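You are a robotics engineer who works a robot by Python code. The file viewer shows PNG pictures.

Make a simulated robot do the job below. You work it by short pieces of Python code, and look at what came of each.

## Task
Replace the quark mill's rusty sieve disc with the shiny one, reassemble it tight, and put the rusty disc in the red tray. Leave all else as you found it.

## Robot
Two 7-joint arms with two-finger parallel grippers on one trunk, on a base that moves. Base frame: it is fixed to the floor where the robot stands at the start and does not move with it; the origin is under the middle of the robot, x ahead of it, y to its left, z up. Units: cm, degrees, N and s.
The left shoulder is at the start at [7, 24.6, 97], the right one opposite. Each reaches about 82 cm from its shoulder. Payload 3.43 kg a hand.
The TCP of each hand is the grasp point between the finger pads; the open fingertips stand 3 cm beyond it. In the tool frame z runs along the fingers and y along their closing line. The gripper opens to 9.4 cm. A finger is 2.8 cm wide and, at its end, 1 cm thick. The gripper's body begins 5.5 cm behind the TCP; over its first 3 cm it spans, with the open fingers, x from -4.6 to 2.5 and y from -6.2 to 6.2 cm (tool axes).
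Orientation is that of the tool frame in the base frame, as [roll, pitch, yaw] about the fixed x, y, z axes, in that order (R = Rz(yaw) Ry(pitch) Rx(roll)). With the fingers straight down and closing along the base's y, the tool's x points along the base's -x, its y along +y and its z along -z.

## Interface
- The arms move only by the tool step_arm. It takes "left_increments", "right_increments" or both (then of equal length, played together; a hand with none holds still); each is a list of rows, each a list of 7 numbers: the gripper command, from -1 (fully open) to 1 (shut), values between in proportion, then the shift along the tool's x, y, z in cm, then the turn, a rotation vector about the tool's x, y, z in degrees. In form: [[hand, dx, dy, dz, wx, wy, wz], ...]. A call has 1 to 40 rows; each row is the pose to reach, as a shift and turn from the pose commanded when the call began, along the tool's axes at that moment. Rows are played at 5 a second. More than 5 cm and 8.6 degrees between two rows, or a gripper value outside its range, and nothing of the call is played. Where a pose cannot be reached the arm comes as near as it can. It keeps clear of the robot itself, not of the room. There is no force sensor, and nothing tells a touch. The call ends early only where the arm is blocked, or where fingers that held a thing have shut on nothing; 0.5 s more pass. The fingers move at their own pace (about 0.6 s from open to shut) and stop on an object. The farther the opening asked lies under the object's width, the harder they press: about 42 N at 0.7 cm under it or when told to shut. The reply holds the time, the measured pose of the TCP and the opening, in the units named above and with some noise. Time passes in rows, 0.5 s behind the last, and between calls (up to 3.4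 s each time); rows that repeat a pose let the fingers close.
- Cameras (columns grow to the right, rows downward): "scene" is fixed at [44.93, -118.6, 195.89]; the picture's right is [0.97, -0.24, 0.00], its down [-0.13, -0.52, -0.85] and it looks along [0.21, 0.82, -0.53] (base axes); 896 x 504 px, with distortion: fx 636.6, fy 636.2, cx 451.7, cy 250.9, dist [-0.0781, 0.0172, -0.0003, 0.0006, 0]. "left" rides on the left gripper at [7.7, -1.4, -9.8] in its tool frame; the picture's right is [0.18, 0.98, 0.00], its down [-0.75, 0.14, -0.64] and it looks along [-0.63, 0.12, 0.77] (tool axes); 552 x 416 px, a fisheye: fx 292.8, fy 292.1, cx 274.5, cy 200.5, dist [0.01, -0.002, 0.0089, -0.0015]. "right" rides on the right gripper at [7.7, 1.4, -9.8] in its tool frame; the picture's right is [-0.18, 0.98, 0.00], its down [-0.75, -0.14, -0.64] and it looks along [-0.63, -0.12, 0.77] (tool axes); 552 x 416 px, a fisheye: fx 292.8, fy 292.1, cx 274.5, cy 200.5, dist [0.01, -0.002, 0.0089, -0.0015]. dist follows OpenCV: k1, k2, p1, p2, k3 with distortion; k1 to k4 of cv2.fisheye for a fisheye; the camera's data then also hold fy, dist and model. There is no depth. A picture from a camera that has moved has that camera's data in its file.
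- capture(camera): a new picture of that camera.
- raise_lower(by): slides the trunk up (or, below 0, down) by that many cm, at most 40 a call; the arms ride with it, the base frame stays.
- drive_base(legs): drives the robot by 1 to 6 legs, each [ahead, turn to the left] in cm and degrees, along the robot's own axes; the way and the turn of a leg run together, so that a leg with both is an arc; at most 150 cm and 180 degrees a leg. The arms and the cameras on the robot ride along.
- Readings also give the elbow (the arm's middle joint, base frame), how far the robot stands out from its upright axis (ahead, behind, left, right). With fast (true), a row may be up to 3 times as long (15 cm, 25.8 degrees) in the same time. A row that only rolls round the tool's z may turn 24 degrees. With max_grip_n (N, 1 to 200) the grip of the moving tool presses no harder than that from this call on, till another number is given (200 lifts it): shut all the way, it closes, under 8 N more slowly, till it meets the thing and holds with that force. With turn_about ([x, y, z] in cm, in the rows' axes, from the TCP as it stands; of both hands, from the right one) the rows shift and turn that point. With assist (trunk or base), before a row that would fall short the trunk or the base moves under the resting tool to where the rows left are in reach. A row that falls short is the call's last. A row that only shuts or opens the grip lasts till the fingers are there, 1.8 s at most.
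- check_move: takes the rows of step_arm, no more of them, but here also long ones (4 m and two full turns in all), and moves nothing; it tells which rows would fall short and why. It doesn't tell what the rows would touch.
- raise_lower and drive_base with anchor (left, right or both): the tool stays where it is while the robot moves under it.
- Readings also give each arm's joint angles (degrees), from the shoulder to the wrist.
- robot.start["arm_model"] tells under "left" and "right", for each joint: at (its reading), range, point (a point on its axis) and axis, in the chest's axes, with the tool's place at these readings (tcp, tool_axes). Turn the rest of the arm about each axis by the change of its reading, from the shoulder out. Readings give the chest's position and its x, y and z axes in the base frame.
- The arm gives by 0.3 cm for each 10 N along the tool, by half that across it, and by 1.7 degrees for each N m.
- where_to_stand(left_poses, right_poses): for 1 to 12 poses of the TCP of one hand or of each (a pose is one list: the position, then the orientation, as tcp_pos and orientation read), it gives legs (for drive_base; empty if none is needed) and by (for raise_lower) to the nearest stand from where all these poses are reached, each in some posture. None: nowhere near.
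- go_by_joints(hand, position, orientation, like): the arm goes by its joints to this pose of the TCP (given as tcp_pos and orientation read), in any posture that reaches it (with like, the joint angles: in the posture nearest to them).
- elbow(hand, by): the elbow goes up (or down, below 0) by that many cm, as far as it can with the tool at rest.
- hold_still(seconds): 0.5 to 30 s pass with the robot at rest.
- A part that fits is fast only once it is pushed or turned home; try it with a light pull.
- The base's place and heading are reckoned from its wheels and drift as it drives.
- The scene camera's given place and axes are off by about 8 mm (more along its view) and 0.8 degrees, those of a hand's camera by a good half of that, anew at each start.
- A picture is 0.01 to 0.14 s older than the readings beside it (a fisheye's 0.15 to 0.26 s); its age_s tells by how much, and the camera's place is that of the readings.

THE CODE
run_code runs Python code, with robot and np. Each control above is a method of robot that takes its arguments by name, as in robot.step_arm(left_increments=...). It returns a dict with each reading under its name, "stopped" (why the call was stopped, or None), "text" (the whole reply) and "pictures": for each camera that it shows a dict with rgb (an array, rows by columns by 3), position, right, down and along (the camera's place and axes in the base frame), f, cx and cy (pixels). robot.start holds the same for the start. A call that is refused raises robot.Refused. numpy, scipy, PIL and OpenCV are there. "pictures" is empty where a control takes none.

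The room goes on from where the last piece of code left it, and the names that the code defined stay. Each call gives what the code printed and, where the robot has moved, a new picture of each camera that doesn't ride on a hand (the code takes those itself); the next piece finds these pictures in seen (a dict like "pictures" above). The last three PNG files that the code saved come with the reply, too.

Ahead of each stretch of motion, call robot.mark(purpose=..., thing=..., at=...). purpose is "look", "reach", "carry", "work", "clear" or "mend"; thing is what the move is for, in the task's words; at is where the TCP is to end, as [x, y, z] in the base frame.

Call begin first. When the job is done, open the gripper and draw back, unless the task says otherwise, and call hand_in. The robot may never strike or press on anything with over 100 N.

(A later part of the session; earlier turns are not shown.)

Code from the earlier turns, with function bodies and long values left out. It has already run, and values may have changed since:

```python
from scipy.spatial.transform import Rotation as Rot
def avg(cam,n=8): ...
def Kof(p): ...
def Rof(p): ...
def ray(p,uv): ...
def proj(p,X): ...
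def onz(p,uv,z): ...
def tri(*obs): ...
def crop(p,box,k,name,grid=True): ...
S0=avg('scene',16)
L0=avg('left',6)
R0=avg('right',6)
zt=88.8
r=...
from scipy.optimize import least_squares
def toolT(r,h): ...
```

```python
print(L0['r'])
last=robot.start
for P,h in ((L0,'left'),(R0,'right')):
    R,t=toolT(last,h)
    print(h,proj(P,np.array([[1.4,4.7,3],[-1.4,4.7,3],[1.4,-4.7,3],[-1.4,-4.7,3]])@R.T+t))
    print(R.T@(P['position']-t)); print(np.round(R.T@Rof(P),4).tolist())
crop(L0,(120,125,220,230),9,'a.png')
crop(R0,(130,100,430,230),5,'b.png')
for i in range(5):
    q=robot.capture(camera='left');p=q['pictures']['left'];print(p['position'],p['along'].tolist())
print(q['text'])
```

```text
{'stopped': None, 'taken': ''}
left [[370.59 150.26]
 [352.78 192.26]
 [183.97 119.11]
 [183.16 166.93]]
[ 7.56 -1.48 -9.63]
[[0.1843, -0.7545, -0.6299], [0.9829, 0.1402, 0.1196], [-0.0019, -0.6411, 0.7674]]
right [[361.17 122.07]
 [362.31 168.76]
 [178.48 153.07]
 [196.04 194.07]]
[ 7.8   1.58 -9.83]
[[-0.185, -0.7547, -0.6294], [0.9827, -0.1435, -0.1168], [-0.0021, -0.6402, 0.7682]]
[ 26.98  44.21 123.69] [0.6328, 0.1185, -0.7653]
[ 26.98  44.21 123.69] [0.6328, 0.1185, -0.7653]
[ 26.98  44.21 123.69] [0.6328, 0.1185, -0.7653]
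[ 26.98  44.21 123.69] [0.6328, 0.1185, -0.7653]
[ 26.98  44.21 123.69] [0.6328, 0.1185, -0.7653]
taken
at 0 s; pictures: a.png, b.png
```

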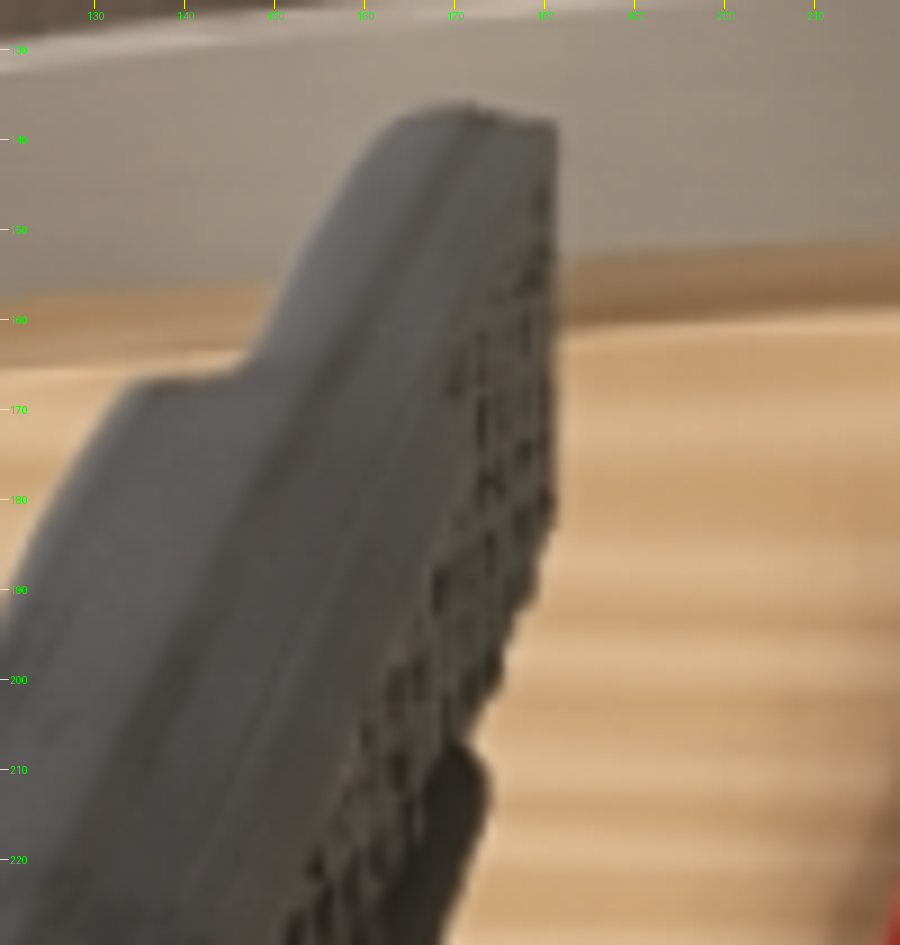

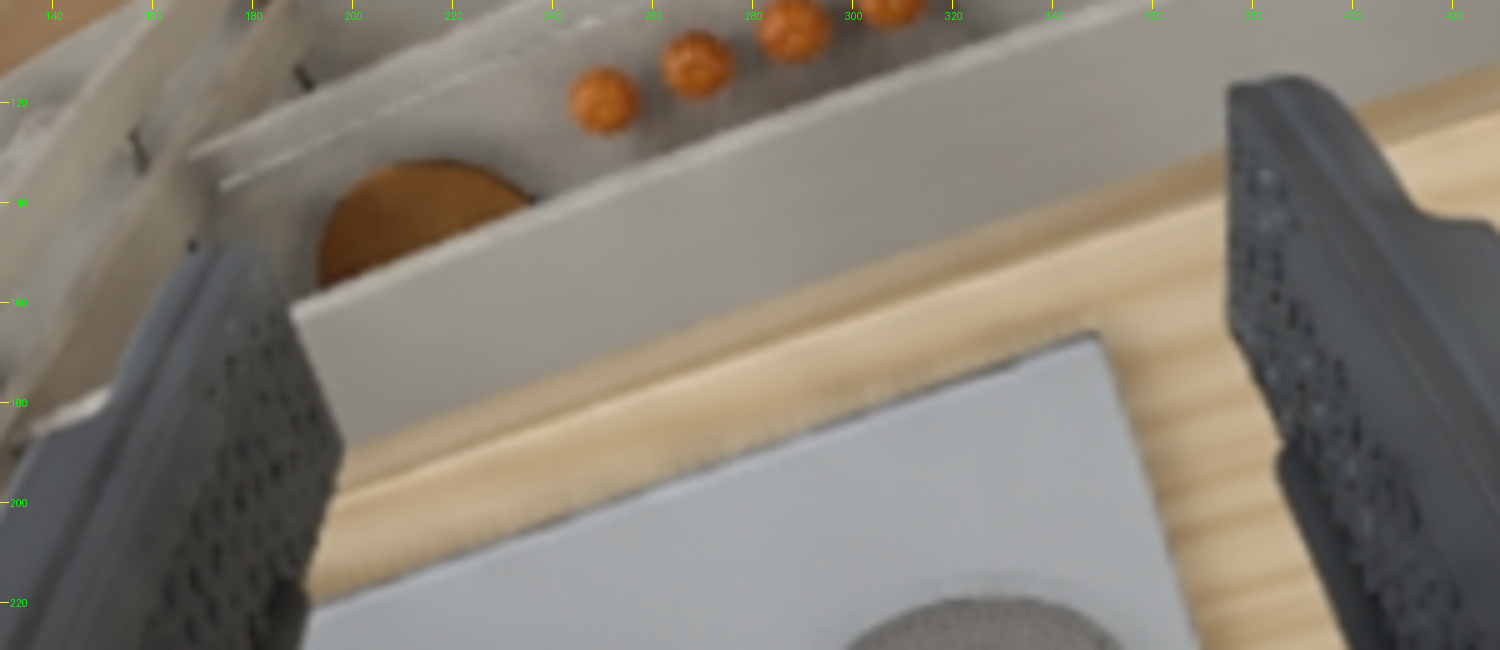

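```python
def orth(M):
    u,s,vt=np.linalg.svd(M);return u@vt
CT={'left':np.array([7.7,-1.4,-9.8]),'right':np.array([7.7,1.4,-9.8])}
CR={'left':orth(np.array([[0.1846,-0.7546,-0.6297],[0.9828,0.1418,0.1182],[0,-0.6407,0.7678]])),
    'right':orth(np.array([[-0.1846,-0.7546,-0.6297],[0.9828,-0.1418,-0.1182],[0,-0.6407,0.7678]]))}
def rv(v): return Rot.from_rotvec(np.radians(v)).as_matrix()
def tool_from_pic(p,h):
    R=Rof(p)@CR[h].T;return R,p['position']-R@CT[h]
def setcam(p,R,t):
    q=dict(p);q['right'],q['down'],q['along']=R.T;q['position']=t;return q
def handcam(p,h,c,T=None):
    R,t=tool_from_pic(p,h) if T is None else T
    return setcam(p,R@CR[h]@rv(c[3:6]),t+R@(CT[h]+CR[h]@c[:3]))
def scenecam(p,c): return setcam(p,Rof(p)@rv(c[3:6]),p['position']+Rof(p)@c[:3])
I3=(np.eye(3),np.zeros(3))
FO={'left':np.array([(365.3,167.5),(349.3,205.5),(181.2,138),(181.3,182.5)]),'right':np.array([(375,117),(375,165),(178.5,148.5),(198.5,189)])}
obs={'nut':{'S':(445.7,188.6),'R':(545.3,299)},'knob':{'S':(465.3,183.5),'R':(536.7,312.5)},
'matFL':{'S':(378.2,320.2),'R':(348.7,166.7),'L':(74.3,184.5)},'hub':{'S':(434.4,314.5),'R':(325.7,252.4),'L':(68.2,246)}}
names=list(obs)
def res(x):
    cs,cl,cr=x[:6],x[6:12],x[12:18];fw,fz=x[18:20];P=x[20:].reshape(-1,3)
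    C={'S':scenecam(S0,cs),'L':handcam(L0,'left',cl),'R':handcam(R0,'right',cr)}
    o=[cs/[.8,.8,1.5,.8,.8,.8],cl/[.45,.45,.8,.45,.45,.45],cr/[.45,.45,.8,.45,.45,.45],[(fw-1.4)/.05,(fz-3)/.1]]
    for n,X in zip(names,P):
        for k,uv in obs[n].items(): o.append((proj(C[k],X)-uv)/.7)
    F=np.array([[fw,4.7,fz],[-fw,4.7,fz],[fw,-4.7,fz],[-fw,-4.7,fz]])
    o.append(((proj(handcam(L0,'left',cl,I3),F)-FO['left'])/1).ravel())
    o.append(((proj(handcam(R0,'right',cr,I3),F)-FO['right'])/1).ravel())
    o.append(((proj(C['S'],[(41.62,2.2,108.98),(33.22,40.2,111.0)])-[(310.8,294.3),(271,210.8)])/1).ravel())
    return np.concatenate(o)
x0=np.r_[np.zeros(18),1.4,3,88,59,103,95,61,103,58,15,89,72,11,92]
f=least_squares(res,x0);x=f.x;print(x[:18].reshape(3,6),x[18:20],dict(zip(names,x[20:].reshape(-1,3))),f.fun)
cs,cl,cr=x[:6],x[6:12],x[12:18]
Sc=scenecam(S0,cs);Lc=handcam(L0,'left',cl);Rc=handcam(R0,'right',cr)
zt=x[28]-.3
for n,uv in dict(tabFR=(457.3,472.5),tabBR=(661,387),matBL=(463,293),matFR=(464.5,446),matBR=(564,404.5),cardBL=(471,287),cardBR=(553,379)).items(): print(n,onz(Sc,uv,zt))
print('L tab corner',onz(Lc,(389.5,156),zt),onz(Lc,(200,161),zt),onz(Lc,(5,178),zt))
print('L tray',onz(Lc,[(234,192),(323,218),(283,277),(208,257)],zt+2.2))
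print('S tray',onz(Sc,[(352,232),(406,232),(404,258),(348,258)],zt+2.2))
```

```text
[[-0.11 -0.03  1.08 -0.6  -0.29 -0.13]
 [-0.02 -0.74 -0.07  0.29  0.42  0.25]
 [-0.13 -0.07  0.83 -0.42 -0.18 -0.25]] [1.35 2.97] {'nut': array([ 85.99,  56.51, 103.04]), 'knob': array([ 92.88,  58.41, 103.05]), 'matFL': array([57.55, 14.95, 88.25]), 'hub': array([71.85, 10.4 , 91.02])} [-0.13 -0.03  0.72 -0.75 -0.36 -0.16 -0.05 -1.64 -0.09  0.64  0.92  0.56
 -0.3  -0.16  1.03 -0.94 -0.4  -0.56 -1.08 -0.32  0.02  0.07  0.05  0.03
  0.03  0.12  0.08  0.05 -0.01 -0.07 -0.08 -0.11  0.05  0.14 -0.18 -0.17
 -0.23  0.25  0.33 -0.24  0.43 -0.27 -0.49  0.47  0.09 -0.   -0.18 -0.35
 -0.04 -0.38 -0.27 -0.46  1.31 -0.4  -0.94  1.3   0.18 -0.25 -0.04  0.4 ]
tabFR [ 65.97 -37.22  87.95]
tabBR [118.41 -25.57  87.95]
matBL [82.6  21.63 87.95]
matFR [ 69.13 -30.97  87.95]
matBR [ 94.1  -25.    87.95]
cardBL [85.55 23.85 87.95]
cardBR [ 94.68 -16.68  87.95]
L tab corner [43.82 64.95 87.95] [49.81 37.88 87.95] [58.92 -4.04 87.95]
L tray [[52.89 43.41 90.15]
 [55.61 57.61 90.15]
 [72.16 54.64 90.15]
 [68.67 40.06 90.15]]
S tray [[55.65 58.82 90.15]
 [72.43 54.64 90.15]
 [69.13 39.97 90.15]
 [52.8  44.01 90.15]]
at 0 s; pictures: none, as the robot has not moved
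```

```python
def circ(c,r,z,n=90):
    a=np.linspace(0,2*np.pi,n);return np.c_[c[0]+r*np.cos(a),c[1]+r*np.sin(a),np.full(n,z)]
def fitcirc(p,uvs,c,z0,r0):
    f=least_squares(lambda x:np.linalg.norm(onz(p,uvs,x[0])[:,:2]-c,axis=1)-x[1],[z0,r0]);return f.x,f.fun
M=np.array([85.99,56.51])
def z2(uv,box=(405,170),k=12): return np.array(uv)/k+box-0.5
print('rim',fitcirc(Sc,z2([(140,368),(858,358),(500,530),(500,193),(250,232),(750,233),(250,490),(740,487)]),M,99,9))
print('ring out',fitcirc(Sc,z2([(165,715),(838,710),(500,895),(250,830),(760,828)]),M,89,9))
print('ring in',fitcirc(Sc,z2([(258,715),(745,712),(500,830)]),M,89,7))
print('legs',onz(Sc,z2([(210,700),(640,850)]),88.7)[:,:2]-M, onz(Rc,(534.5,224),88.7)[:2]-M)
print('leg top',tri((Sc,z2((262,515))),(Rc,(543,251))))
print('disc',fitcirc(Sc,[(413.5,321.5),(455.8,321),(434.5,334.5),(434.5,308)],np.array([71.85,10.4]),88.5,5))
AM=robot.start['arm_model']
def fk(h,q,full=False):
    m=AM[h];R=np.eye(3);t=np.zeros(3);pts=[]
    for i in range(7):
        a=np.array(m['axis'][i]);a=a/np.linalg.norm(a);p=np.array(m['point'][i]);pts.append(R@p+t)
        Ri=rv(a*(q[i]-m['at'][i]));t=t+R@(p-Ri@p);R=R@Ri
    Rt=R@orth(np.array(m['tool_axes']).T);tt=R@np.array(m['tcp'])+t
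    return (Rt,tt,pts) if full else (Rt,tt)
for h in AM:
    q=np.array(AM[h]['at'],float)
    for e in (2,20,30,40,50,60):
        q[3]=e;_,_,pts=fk(h,q,True);print(h,e,round(np.linalg.norm(pts[5]-pts[1]),1))
```

```text
rim (array([99.36,  9.58]), array([-0.17,  0.02, -0.1 , -0.25,  0.16,  0.19,  0.09,  0.05]))
ring out (array([88.24,  9.15]), array([-0.08,  0.14,  0.13, -0.25,  0.06]))
ring in (array([88.62,  6.65]), array([-0.1,  0.1,  0. ]))
legs [[-7.62  1.84]
 [ 1.84 -8.47]] [-7.8   1.74]
leg top (array([79.7 , 57.13, 95.  ]), [0.03, 0.03])
disc (array([88.83,  5.54]), array([-0.04,  0.1 , -0.03, -0.03]))
left 2 62.5
left 20 62.5
left 30 61.8
left 40 60.7
left 50 59.1
left 60 57.1
right 2 62.5
right 20 62.5
right 30 61.8
right 40 60.7
right 50 59.1
right 60 57.1
at 0 s; pictures: none, as the robot has not moved
```

```python
def show(r):
    global last;last=r
    print(r['text'])
robot.mark(purpose='reach',thing='quark mill',at=[60,68,114])
show(robot.drive_base(legs=[[0,49],[33.6,0],[0,-53.7]]))
```

```text
time_s: 7.0
left_tcp_pos: [60.17, 68.6, 114.2]
left_orientation: [-180.0, 0.1, 176.0]
left_finger_gap: 9.41
left_joint angles: [169.7, -12.6, -55.0, 84.8, 58.5, -123.0, -9.3]
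left_elbow: [37.64, 44.94, 125.13]
right_tcp_pos: [64.36, 30.21, 111.92]
right_orientation: [-180.0, 0.0, 176.0]
right_finger_gap: 9.39
right_joint angles: [133.7, -4.6, 91.4, 54.1, 70.1, 146.0, -171.5]
right_elbow: [48.33, 3.86, 116.85]
trunk travel left (down, up): [-55.0, 29.0]
robot x, y, heading: [22.61, 25.31, -3.8]
stands out: [46.9, 27.2, 52.1, 30.9]
chest position: [22.35, 25.31, 96.96]
chest axes: [[0.9976, -0.0694, 0.0], [0.0694, 0.9976, -0.0004], [0.0001, 0.0004, 1.0]]
at 7 s; pictures: scene
```

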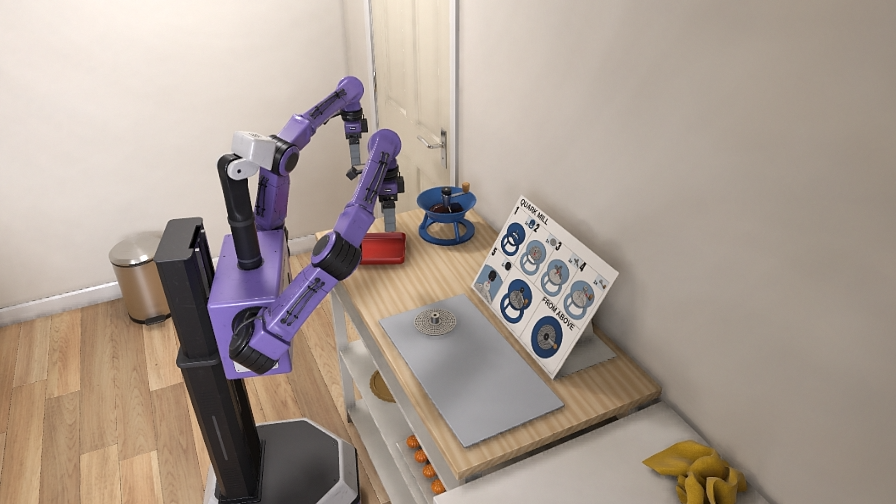

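```python
def snap(c,n=4):
    p=avg(c,n);p['r']={k:v for k,v in last.items() if k not in('pictures','text')};return p
L0['r']=R0['r']=robot.start
S1=snap('scene',8);L1=snap('left');R1=snap('right')
crop(L1,(0,0,552,416),2,'a.png');crop(R1,(0,0,552,416),2,'b.png');crop(S1,(330,130,420,240),8,'c.png')
def ik(h,R,t,cz,q0,w=0.003):
    C=orth(np.array(last['chest axes']).T)
    if C[1,0]*np.sin(np.radians(last['robot x, y, heading'][2]))<0: C=C.T
    c=np.array(last['chest position'],float);c[2]=cz
    lo,hi=np.array(AM[h]['range']).T
    def f(q):
        Rt,tt=fk(h,q);return np.r_[C@tt+c-t,np.degrees(Rot.from_matrix(R.T@C@Rt).as_rotvec())*.3,w*(q-q0)]
    s=least_squares(f,np.clip(q0,lo+.1,hi-.1),bounds=(lo,hi))
    return s.x,np.linalg.norm(s.fun[:6]),C@fk(h,s.x,True)[2][3]+c
def down(yaw): return Rot.from_euler('xyz',[180,0,yaw],degrees=True).as_matrix()
for cz in (112,117,122):
    q=np.array(last['left_joint angles'])
    for t in ([60,68.6,114],[73,62,112],[86,56.5,112],[86,56.5,104],[86,56.5,99],[62,49,94],[75,30,94],[72,10.4,92.5]):
        q,e,el=ik('left',down(176),np.array(t),cz,q);print(cz,t,q.round(),round(e,2),el)
```

```text
112 [60, 68.6, 114] [163. -18. -55. 110.  52. -90. -33.] 0.0 [ 40.29  42.   138.58]
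112 [73, 62, 112] [151. -16. -44.  92.  60. -93. -16.] 0.0 [ 46.34  42.12 135.66]
112 [86, 56.5, 112] [ 132.   -6.  -37.   53.   65. -107.   10.] 0.01 [ 54.03  46.31 129.57]
112 [86, 56.5, 104] [128. -10. -38.  62.  64. -93.  -0.] 0.0 [ 55.    44.52 127.78]
112 [86, 56.5, 99] [124. -11. -38.  65.  64. -86.  -5.] 0.0 [ 55.91  43.98 126.09]
112 [62, 49, 94] [163. -23. -11. 132.  53. -48. -24.] 0.01 [ 41.07  37.87 136.77]
112 [75, 30, 94] [144. -23.   7.  91.  34. -60.  24.] 0.01 [ 47.99  36.54 131.86]
112 [72, 10.4, 92.5] [124. -23.  38.  62.  -2. -74.  71.] 0.01 [ 52.95  34.85 124.47]
117 [60, 68.6, 114] [159. -18. -54. 116.  52. -81. -39.] 0.0 [ 42.08  41.98 142.88]
117 [73, 62, 112] [147. -17. -43.  97.  60. -84. -21.] 0.0 [ 47.67  41.7  139.6 ]
117 [86, 56.5, 112] [130.  -9. -38.  59.  63. -97.   3.] 0.0 [ 54.5   45.16 133.68]
117 [86, 56.5, 104] [124. -11. -38.  65.  63. -85.  -5.] 0.0 [ 55.89  44.11 131.19]
117 [86, 56.5, 99] [120. -11. -37.  67.  63. -79.  -9.] 0.0 [ 56.92  43.92 129.12]
117 [62, 49, 94] [153. -23. -11. 132.  60. -40. -34.] 0.01 [ 45.03  37.6  139.63]
117 [75, 30, 94] [138. -23.   7.  91.  31. -52.  22.] 0.01 [ 50.16  36.39 134.68]
117 [72, 10.4, 92.5] [116. -23.  38.  61. -10. -69.  72.] 0.01 [ 54.34  34.75 126.47]
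122 [60, 68.6, 114] [155. -17. -53. 120.  54. -72. -46.] 0.0 [ 44.31  42.39 146.93]
122 [73, 62, 112] [143. -17. -41. 100.  61. -76. -27.] 0.0 [ 49.33  41.55 143.23]
122 [86, 56.5, 112] [127. -10. -38.  64.  63. -90.  -2.] 0.0 [ 55.3   44.4  137.27]
122 [86, 56.5, 104] [120. -11. -37.  67.  63. -79.  -8.] 0.0 [ 56.92  43.94 134.14]
122 [86, 56.5, 99] [114. -10. -37.  66.  63. -73. -11.] 0.0 [ 57.96  44.07 131.67]
122 [62, 49, 94] [143. -23. -12. 129.  70. -33. -45.] 0.01 [ 48.85  37.36 141.62]
122 [75, 30, 94] [130. -23.   6.  89.  28. -46.  21.] 0.01 [ 52.3   36.28 136.94]
122 [72, 10.4, 92.5] [108. -23.  38.  58. -17. -67.  73.] 0.01 [ 55.46  34.67 127.82]
at 7 s; pictures: a.png, b.png, c.png
```

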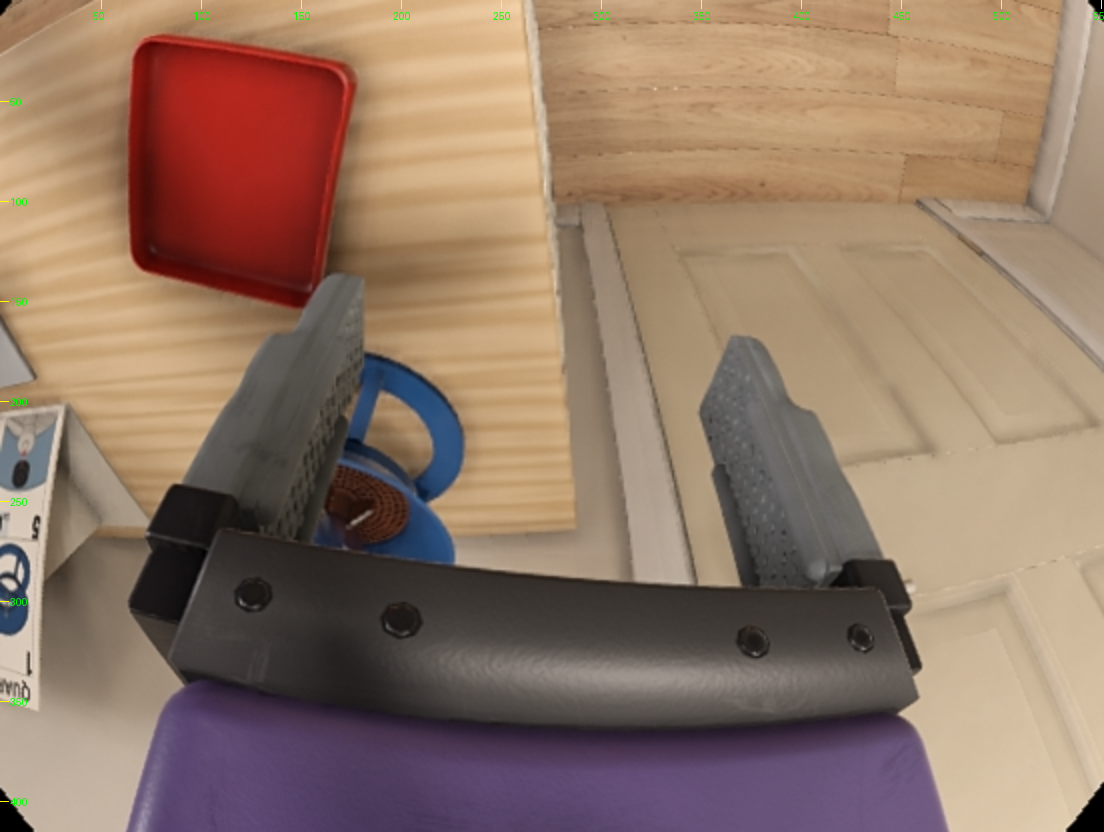

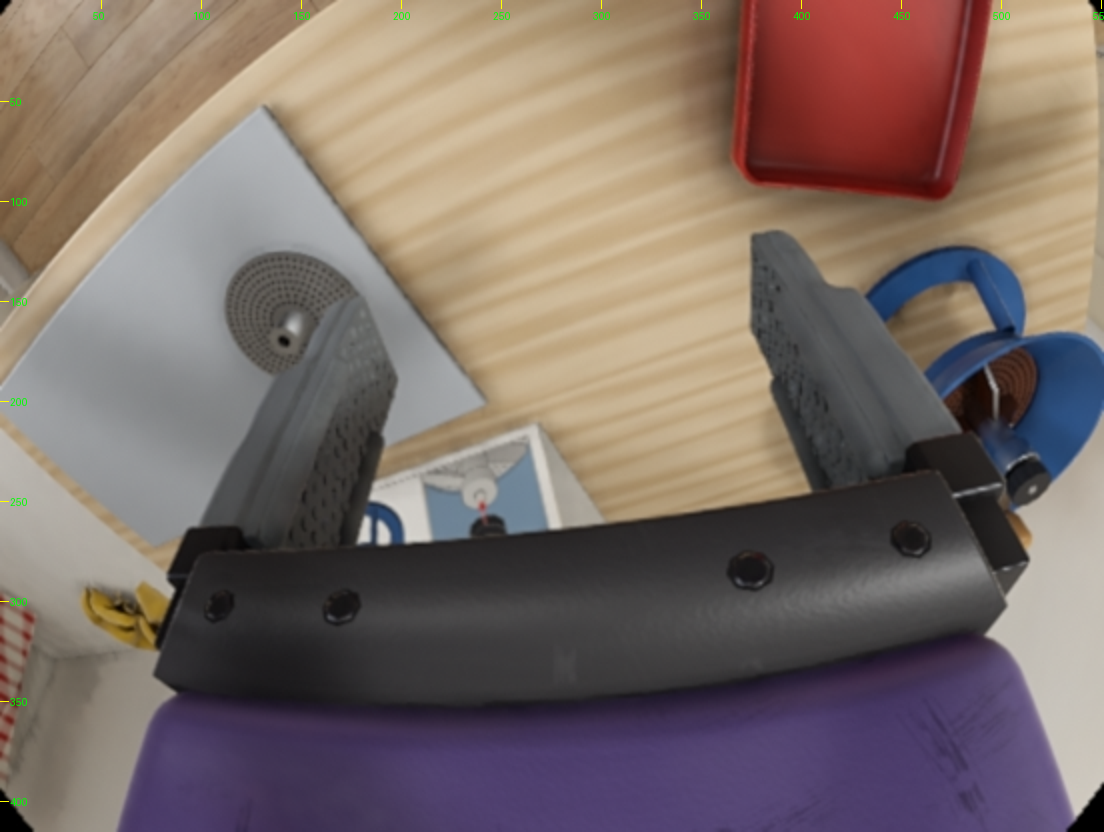

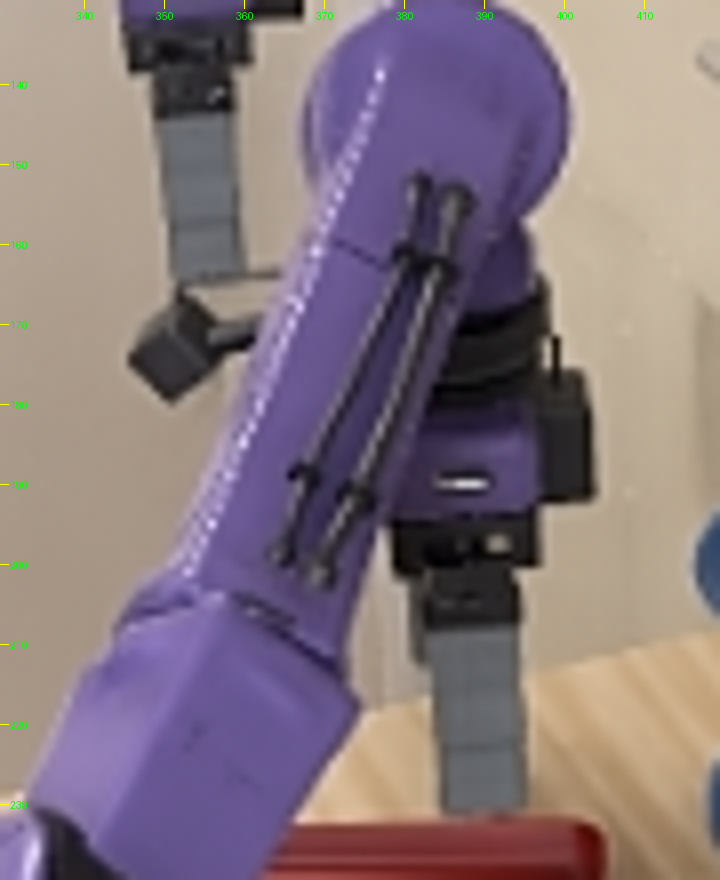

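```python
def rimpose(M,az,pitch=45,out=1.0,rr=9.6,zr=99.4):
    a=np.radians(az);er=np.array([np.cos(a),np.sin(a),0]);p=np.radians(pitch)
    z=-er*np.cos(p)+np.array([0,0,-np.sin(p)]);x=np.array([np.sin(a),-np.cos(a),0]);y=np.cross(z,x)
    return np.c_[x,y,z],np.r_[M,zr]+er*rr-z*out
q=np.array(last['right_joint angles'])
Rr,tr=toolT(last,'right')
for cz in (102,107,112,117):
    q,e,el=ik('right',Rr,tr,cz,q);print(cz,q.round(),round(e,2),el)
from scipy.spatial.transform import Slerp
for az in (225,235):
    R,t=rimpose(M,az);qq=q.copy();sl=Slerp([0,1],Rot.from_matrix([Rr,R]))
    for s in np.linspace(0,1,5):
        qq,e,el=ik('right',sl(s).as_matrix(),tr+(t-tr)*s,117,qq);print(az,s,qq.round(),round(e,2),el)
crop(R1,(430,110,552,280),6,'a.png');crop(R1,(100,40,300,280),5,'b.png');crop(L1,(0,150,300,360),4,'c.png')
```

```text
102 [ 125.   -0.   96.   66.   69.  138. -159.] 0.0 [ 51.16   1.7  119.06]
107 [ 118.    2.   98.   75.   67.  133. -150.] 0.0 [ 53.09   0.15 121.08]
112 [ 111.    4.   98.   82.   65.  127. -144.] 0.0 [ 54.52  -0.92 123.04]
117 [ 105.    6.   97.   87.   62.  123. -139.] 0.0 [ 55.53  -1.65 125.02]
225 0.0 [ 105.    6.   97.   87.   62.  123. -139.] 0.0 [ 55.53  -1.65 125.02]
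225 0.25 [  96.    2.  101.   83.   56.  110. -124.] 0.0 [ 56.47   0.23 120.75]
225 0.5 [  88.   -3.  103.   78.   48.   97. -110.] 0.0 [ 56.62   2.54 116.71]
225 0.75 [ 80.  -9. 104.  71.  39.  83. -96.] 0.0 [ 55.94   5.59 113.03]
225 1.0 [ 73. -18. 105.  58.  28.  67. -81.] 0.0 [ 54.2    9.87 110.14]
235 0.0 [ 105.    6.   97.   87.   62.  123. -139.] 0.0 [ 55.53  -1.65 125.02]
235 0.25 [  96.    2.  101.   82.   57.  110. -127.] 0.0 [ 56.48   0.03 120.71]
235 0.5 [  88.   -2.  103.   76.   51.   96. -117.] 0.0 [ 56.65   2.11 116.59]
235 0.75 [  80.   -8.  106.   68.   45.   81. -107.] 0.0 [ 56.03   4.9  112.82]
235 1.0 [ 73. -16. 108.  55.  40.  63. -98.] 0.0 [ 54.48   8.88 109.9 ]
at 7 s; pictures: a.png, b.png, c.png
```

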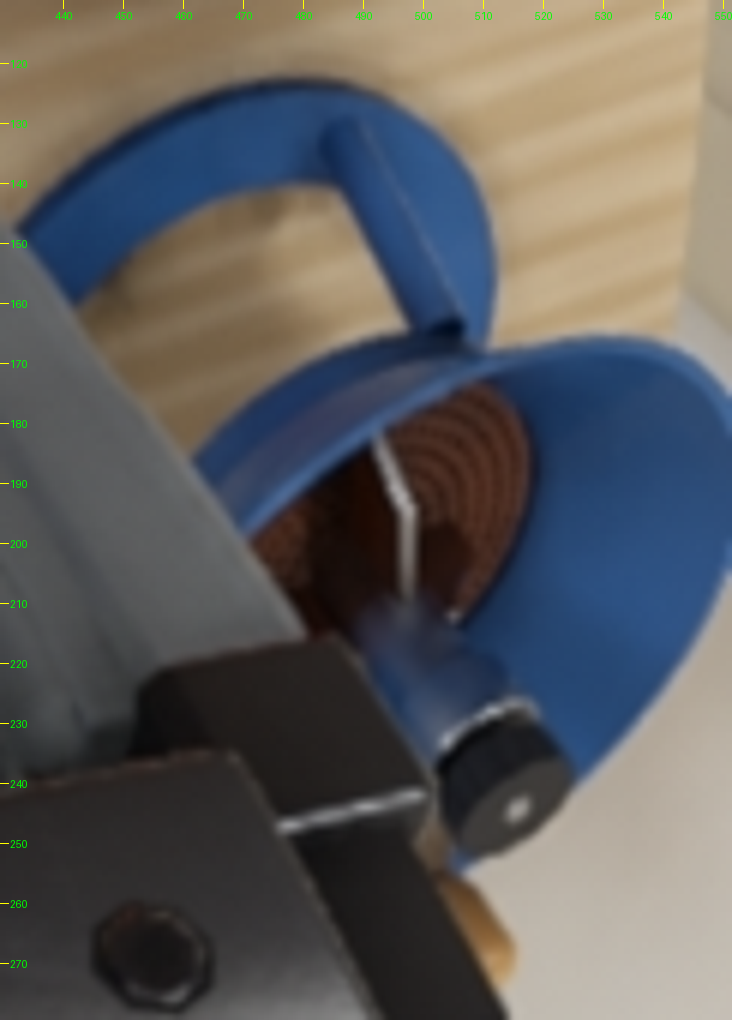

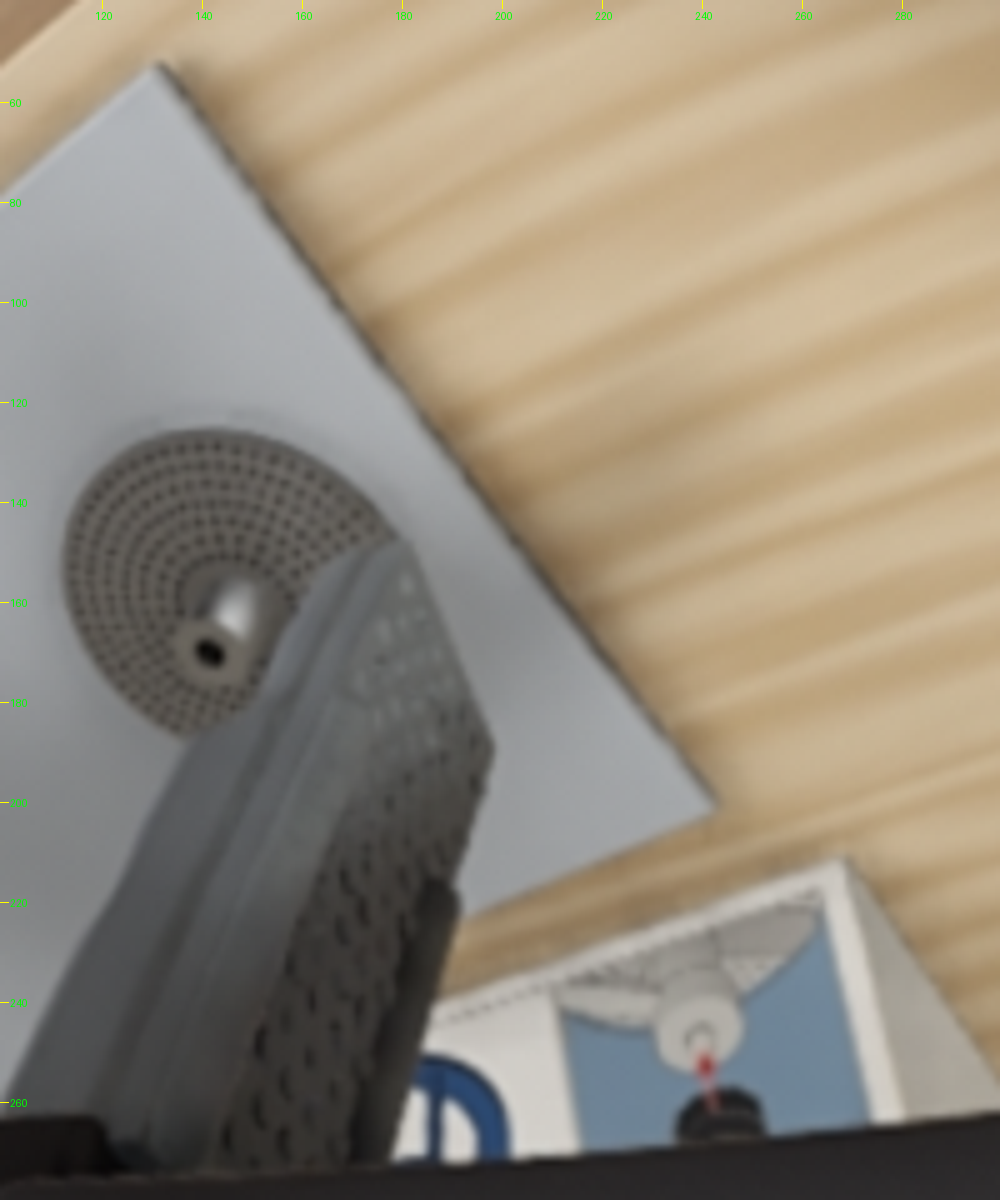

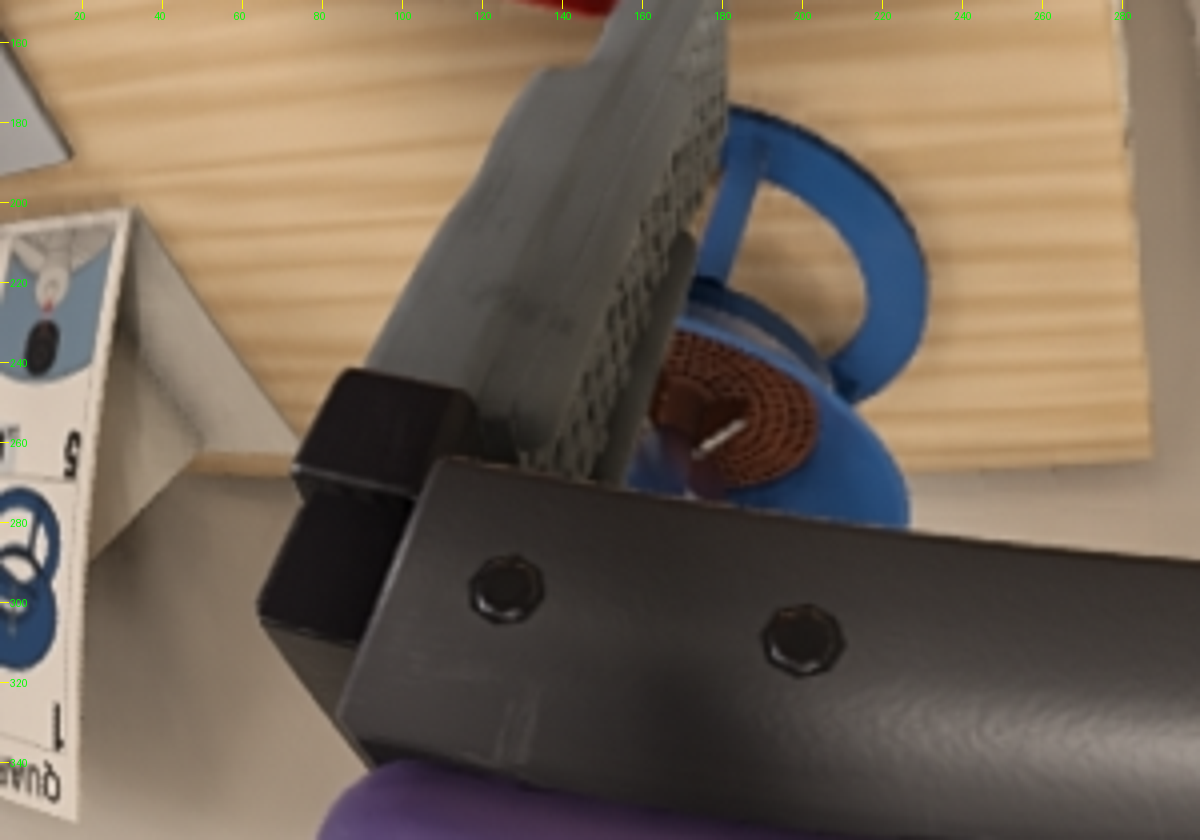

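```python
robot.mark(purpose='reach',thing='quark mill nut',at=[60.2,68.6,114.2])
show(robot.raise_lower(by=20,anchor='both'))
cmd={h:toolT(last,h) for h in ('left','right')};grip={'left':-1.,'right':-1.}
def g_of(w): return float(np.clip(1-2*w/9.4,-1,1))
def plan(h,wps,v=3.6,w=7.5,blend=2.0,n=None):
    # wps: (t, R or None or ('roll',deg about world z), grip or None)
    R,t=cmd[h];g=grip[h];P=[t];Rs=[R];G=[g]
    for wp in wps:
        t1=t if wp[0] is None else np.array(wp[0],float);o=wp[1] if len(wp)>1 else None;g1=wp[2] if len(wp)>2 and wp[2] is not None else g
        vv=wp[3] if len(wp)>3 else v
        if o is None: rvec=np.zeros(3)
        elif np.isscalar(o): rvec=np.array([0,0,float(o)])
        else: rvec=np.degrees(Rot.from_matrix(o@R.T).as_rotvec())
        L=max(np.linalg.norm(t1-t)/vv,np.linalg.norm(rvec)/w,0.5);m=int(np.ceil(L*20))
        for s in np.arange(1,m+1)/m: P.append(t+(t1-t)*s);Rs.append(rv(rvec*s)@R);G.append(g+(g1-g)*s)
        t,R,g=t1,Rs[-1],g1
    P=np.array(P);G=np.array(G);Q=Rot.from_matrix(Rs).as_quat()
    for i in range(1,len(Q)):
        if Q[i]@Q[i-1]<0: Q[i]*=-1
    k=max(1,int(blend*20));A=np.c_[P,Q,G];A=np.r_[[A[0]]*(k-1),A,[A[-1]]*(k-1)] if k>1 else A
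    A=np.array([np.convolve(A[:,j],np.ones(k)/k,'valid') for j in range(8)]).T
    if n is None: n=int(np.ceil((len(A)-1)/20))
    idx=np.round(np.linspace(0,len(A)-1,n+1)[1:]).astype(int)
    return [(Rot.from_quat(A[i,3:7]).as_matrix(),A[i,:3],float(np.clip(A[i,7],-1,1))) for i in idx]
def rows(h,poses):
    R0_,t0=cmd[h];out=[];prev=np.zeros(3)
    for R,t,g in poses:
        w=np.degrees(Rot.from_matrix(R0_.T@R).as_rotvec());a=np.linalg.norm(w)
        if a>1e-6:
            w2=w*(a-360)/a
            if np.linalg.norm(w2-prev)<np.linalg.norm(w-prev): w=w2
        prev=w;out.append([round(float(x),4) for x in [g,*(R0_.T@(t-t0)),*w]])
    return out
LOG=[]
def run(left=None,right=None,**kw):
    global last
    a={};D={h:p for h,p in (('left',left),('right',right)) if p}
    n=max(len(p) for p in D.values())
    for h,p in D.items(): a[h+'_increments']=rows(h,p+[p[-1]]*(n-len(p)))
    r=robot.step_arm(**a,**kw);last=r
    for h,p in D.items():
        cmd[h]=(p[-1][0],p[-1][1]);grip[h]=p[-1][2];R,t=toolT(r,h)
        LOG.append((h,cmd[h],(R,t),r[h+'_joint angles'],r[h+'_finger_gap']))
        print(h,n,'rows; at',t,r[h+'_orientation'],'err',t-cmd[h][1],np.degrees(Rot.from_matrix(R@cmd[h][0].T).as_rotvec()),'gap',r[h+'_finger_gap'],'q',r[h+'_joint angles'],'chest',r['chest position'][2])
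    if r['stopped']: print('STOPPED',r['text'])
    return r
```

```text
time_s: 10.6
left_tcp_pos: [60.15, 68.55, 114.19]
left_orientation: [179.9, 0.1, 176.0]
left_finger_gap: 9.41
left_joint angles: [160.7, -17.2, -52.9, 115.9, 50.7, -80.4, -38.5]
left_elbow: [41.5, 42.35, 143.3]
right_tcp_pos: [64.4, 30.24, 111.85]
right_orientation: [179.8, 0.0, 176.0]
right_finger_gap: 9.39
right_joint angles: [105.5, 5.9, 96.6, 87.2, 63.0, 122.2, -138.8]
right_elbow: [55.39, -1.65, 125.13]
trunk travel left (down, up): [-75.0, 9.0]
robot x, y, heading: [22.61, 25.31, -3.7]
stands out: [47.6, 27.2, 52.0, 31.3]
chest position: [22.28, 25.25, 116.98]
chest axes: [[0.9976, -0.0688, 0.0001], [0.0688, 0.9976, -0.0001], [0.0, 0.0001, 1.0]]
at 11 s; pictures: scene
```

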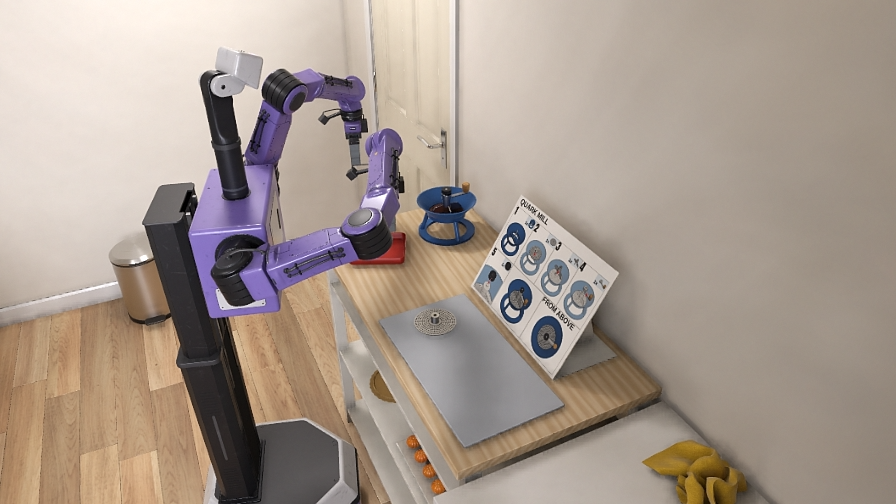

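```python
cmd['left']=(down(176),np.array([60.16,68.57,114.2]));cmd['right']=(down(176),np.array([64.38,30.23,111.9]))
Rp,tp=rimpose(M,228,out=12)
robot.mark(purpose='reach',thing='quark mill nut',at=[80,59.5,112.5])
run(left=plan('left',[([80,59.5,112.5],down(135))]),right=plan('right',[(tp,Rp,g_of(6))]))
L2=snap('left');R2=snap('right')
crop(L2,(0,0,552,416),2,'a.png');crop(R2,(0,0,552,416),2,'b.png')
```

```text
left 10 rows; at [ 79.76  59.61 112.64] [-179.9, 0.0, 135.1] err [-0.24  0.11  0.14] [-0.07  0.07  0.1 ] gap 9.41 q [143.1, -8.8, -33.6, 79.8, 52.6, -87.3, -47.8] chest 116.98
right 10 rows; at [ 73.98  43.12 107.76] [135.0, 0.1, 138.2] err [ 0.09  0.05 -0.13] [-0.07 -0.07  0.2 ] gap 6.11 q [79.1, -1.5, 107.6, 85.8, 30.6, 80.6, -80.2] chest 116.98
at 13 s; pictures: scene, a.png, b.png
```

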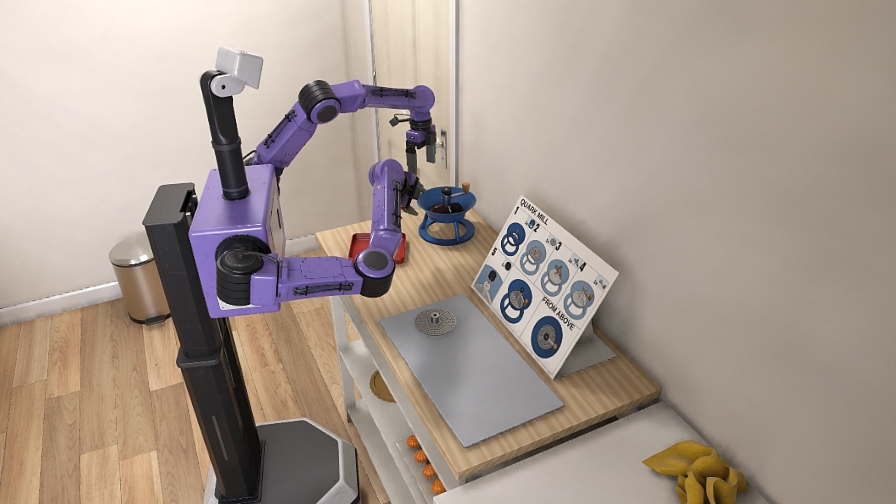

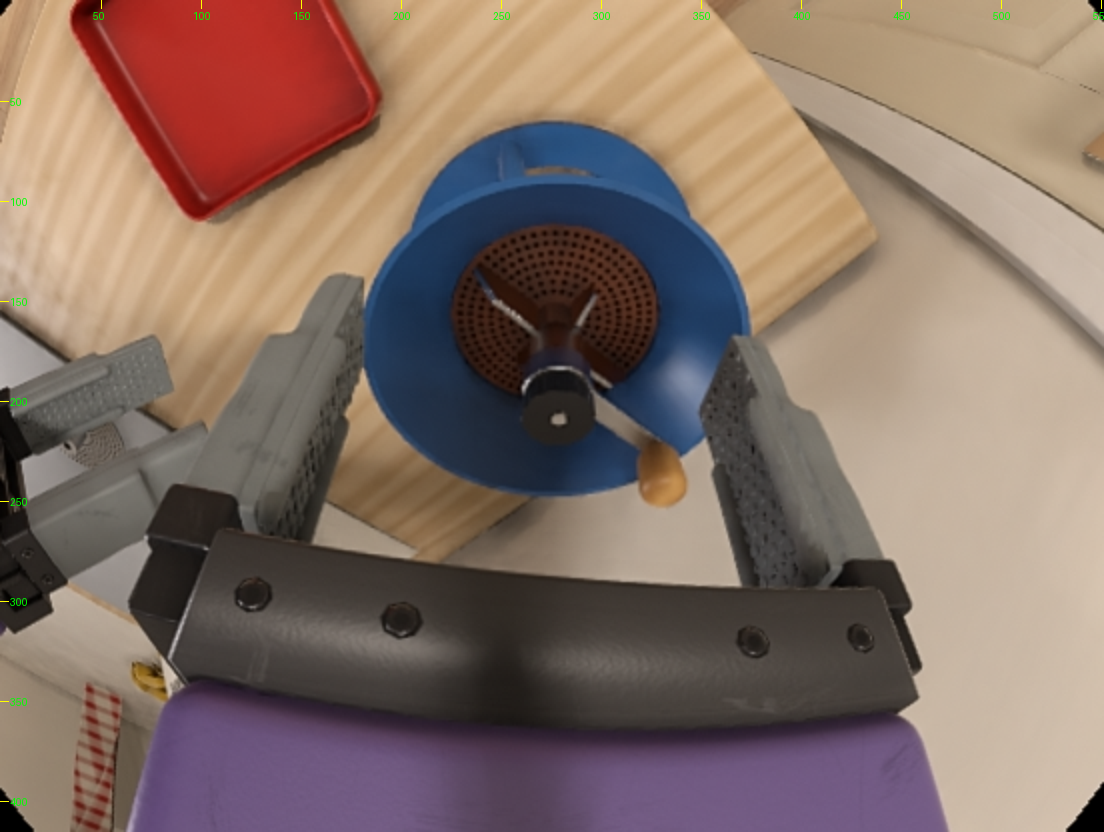

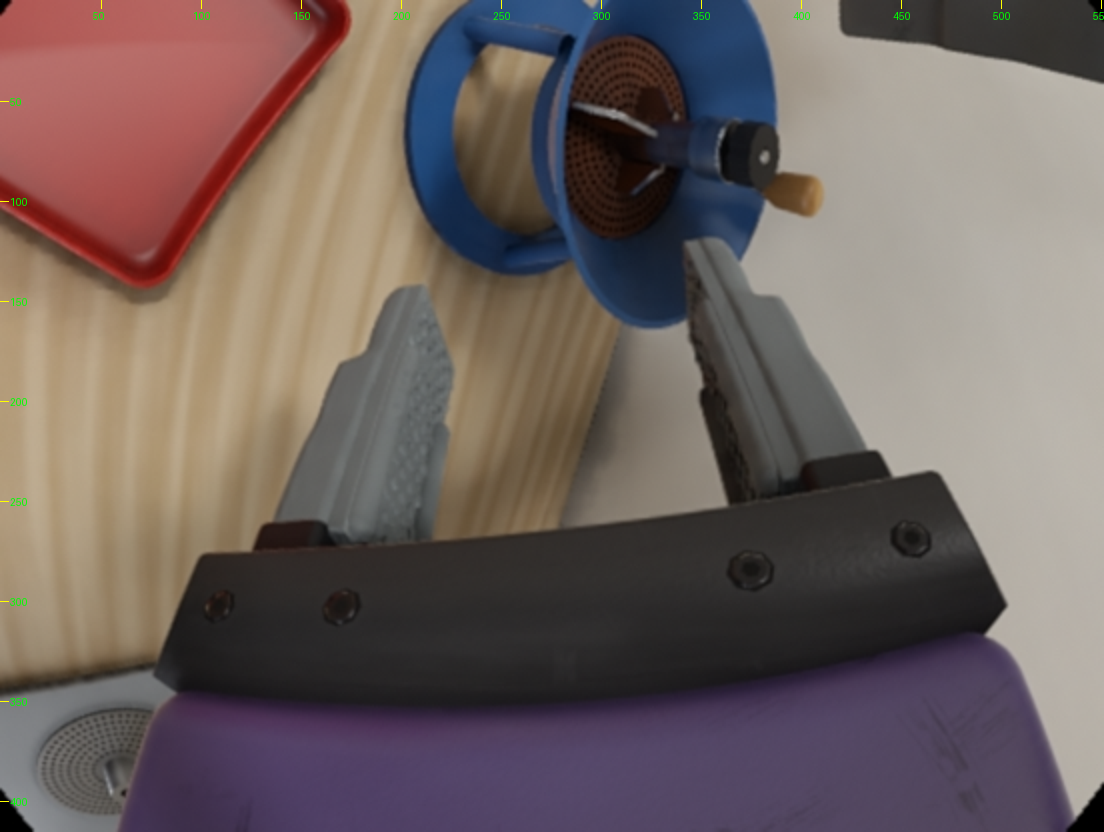

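```python
crop(L2,(215,100,355,260),7,'a.png');crop(R2,(255,0,425,135),7,'b.png');crop(L2,(0,150,130,260),7,'c.png')
print(tri((handcam(L2,'left',cl),(279,208.7)),(handcam(R2,'right',cr),(382,78.3)),(handcam(R1,'right',cr),(515.7,244.3))))
print(tool_from_pic(L2,'left')[1],tool_from_pic(R2,'right')[1])
```

```text
(array([ 86.4 ,  55.49, 103.19]), [0.03, 0.17, 0.17])
[ 79.61  59.47 112.36] [ 73.95  43.12 107.9 ]
at 13 s; pictures: a.png, b.png, c.png
```

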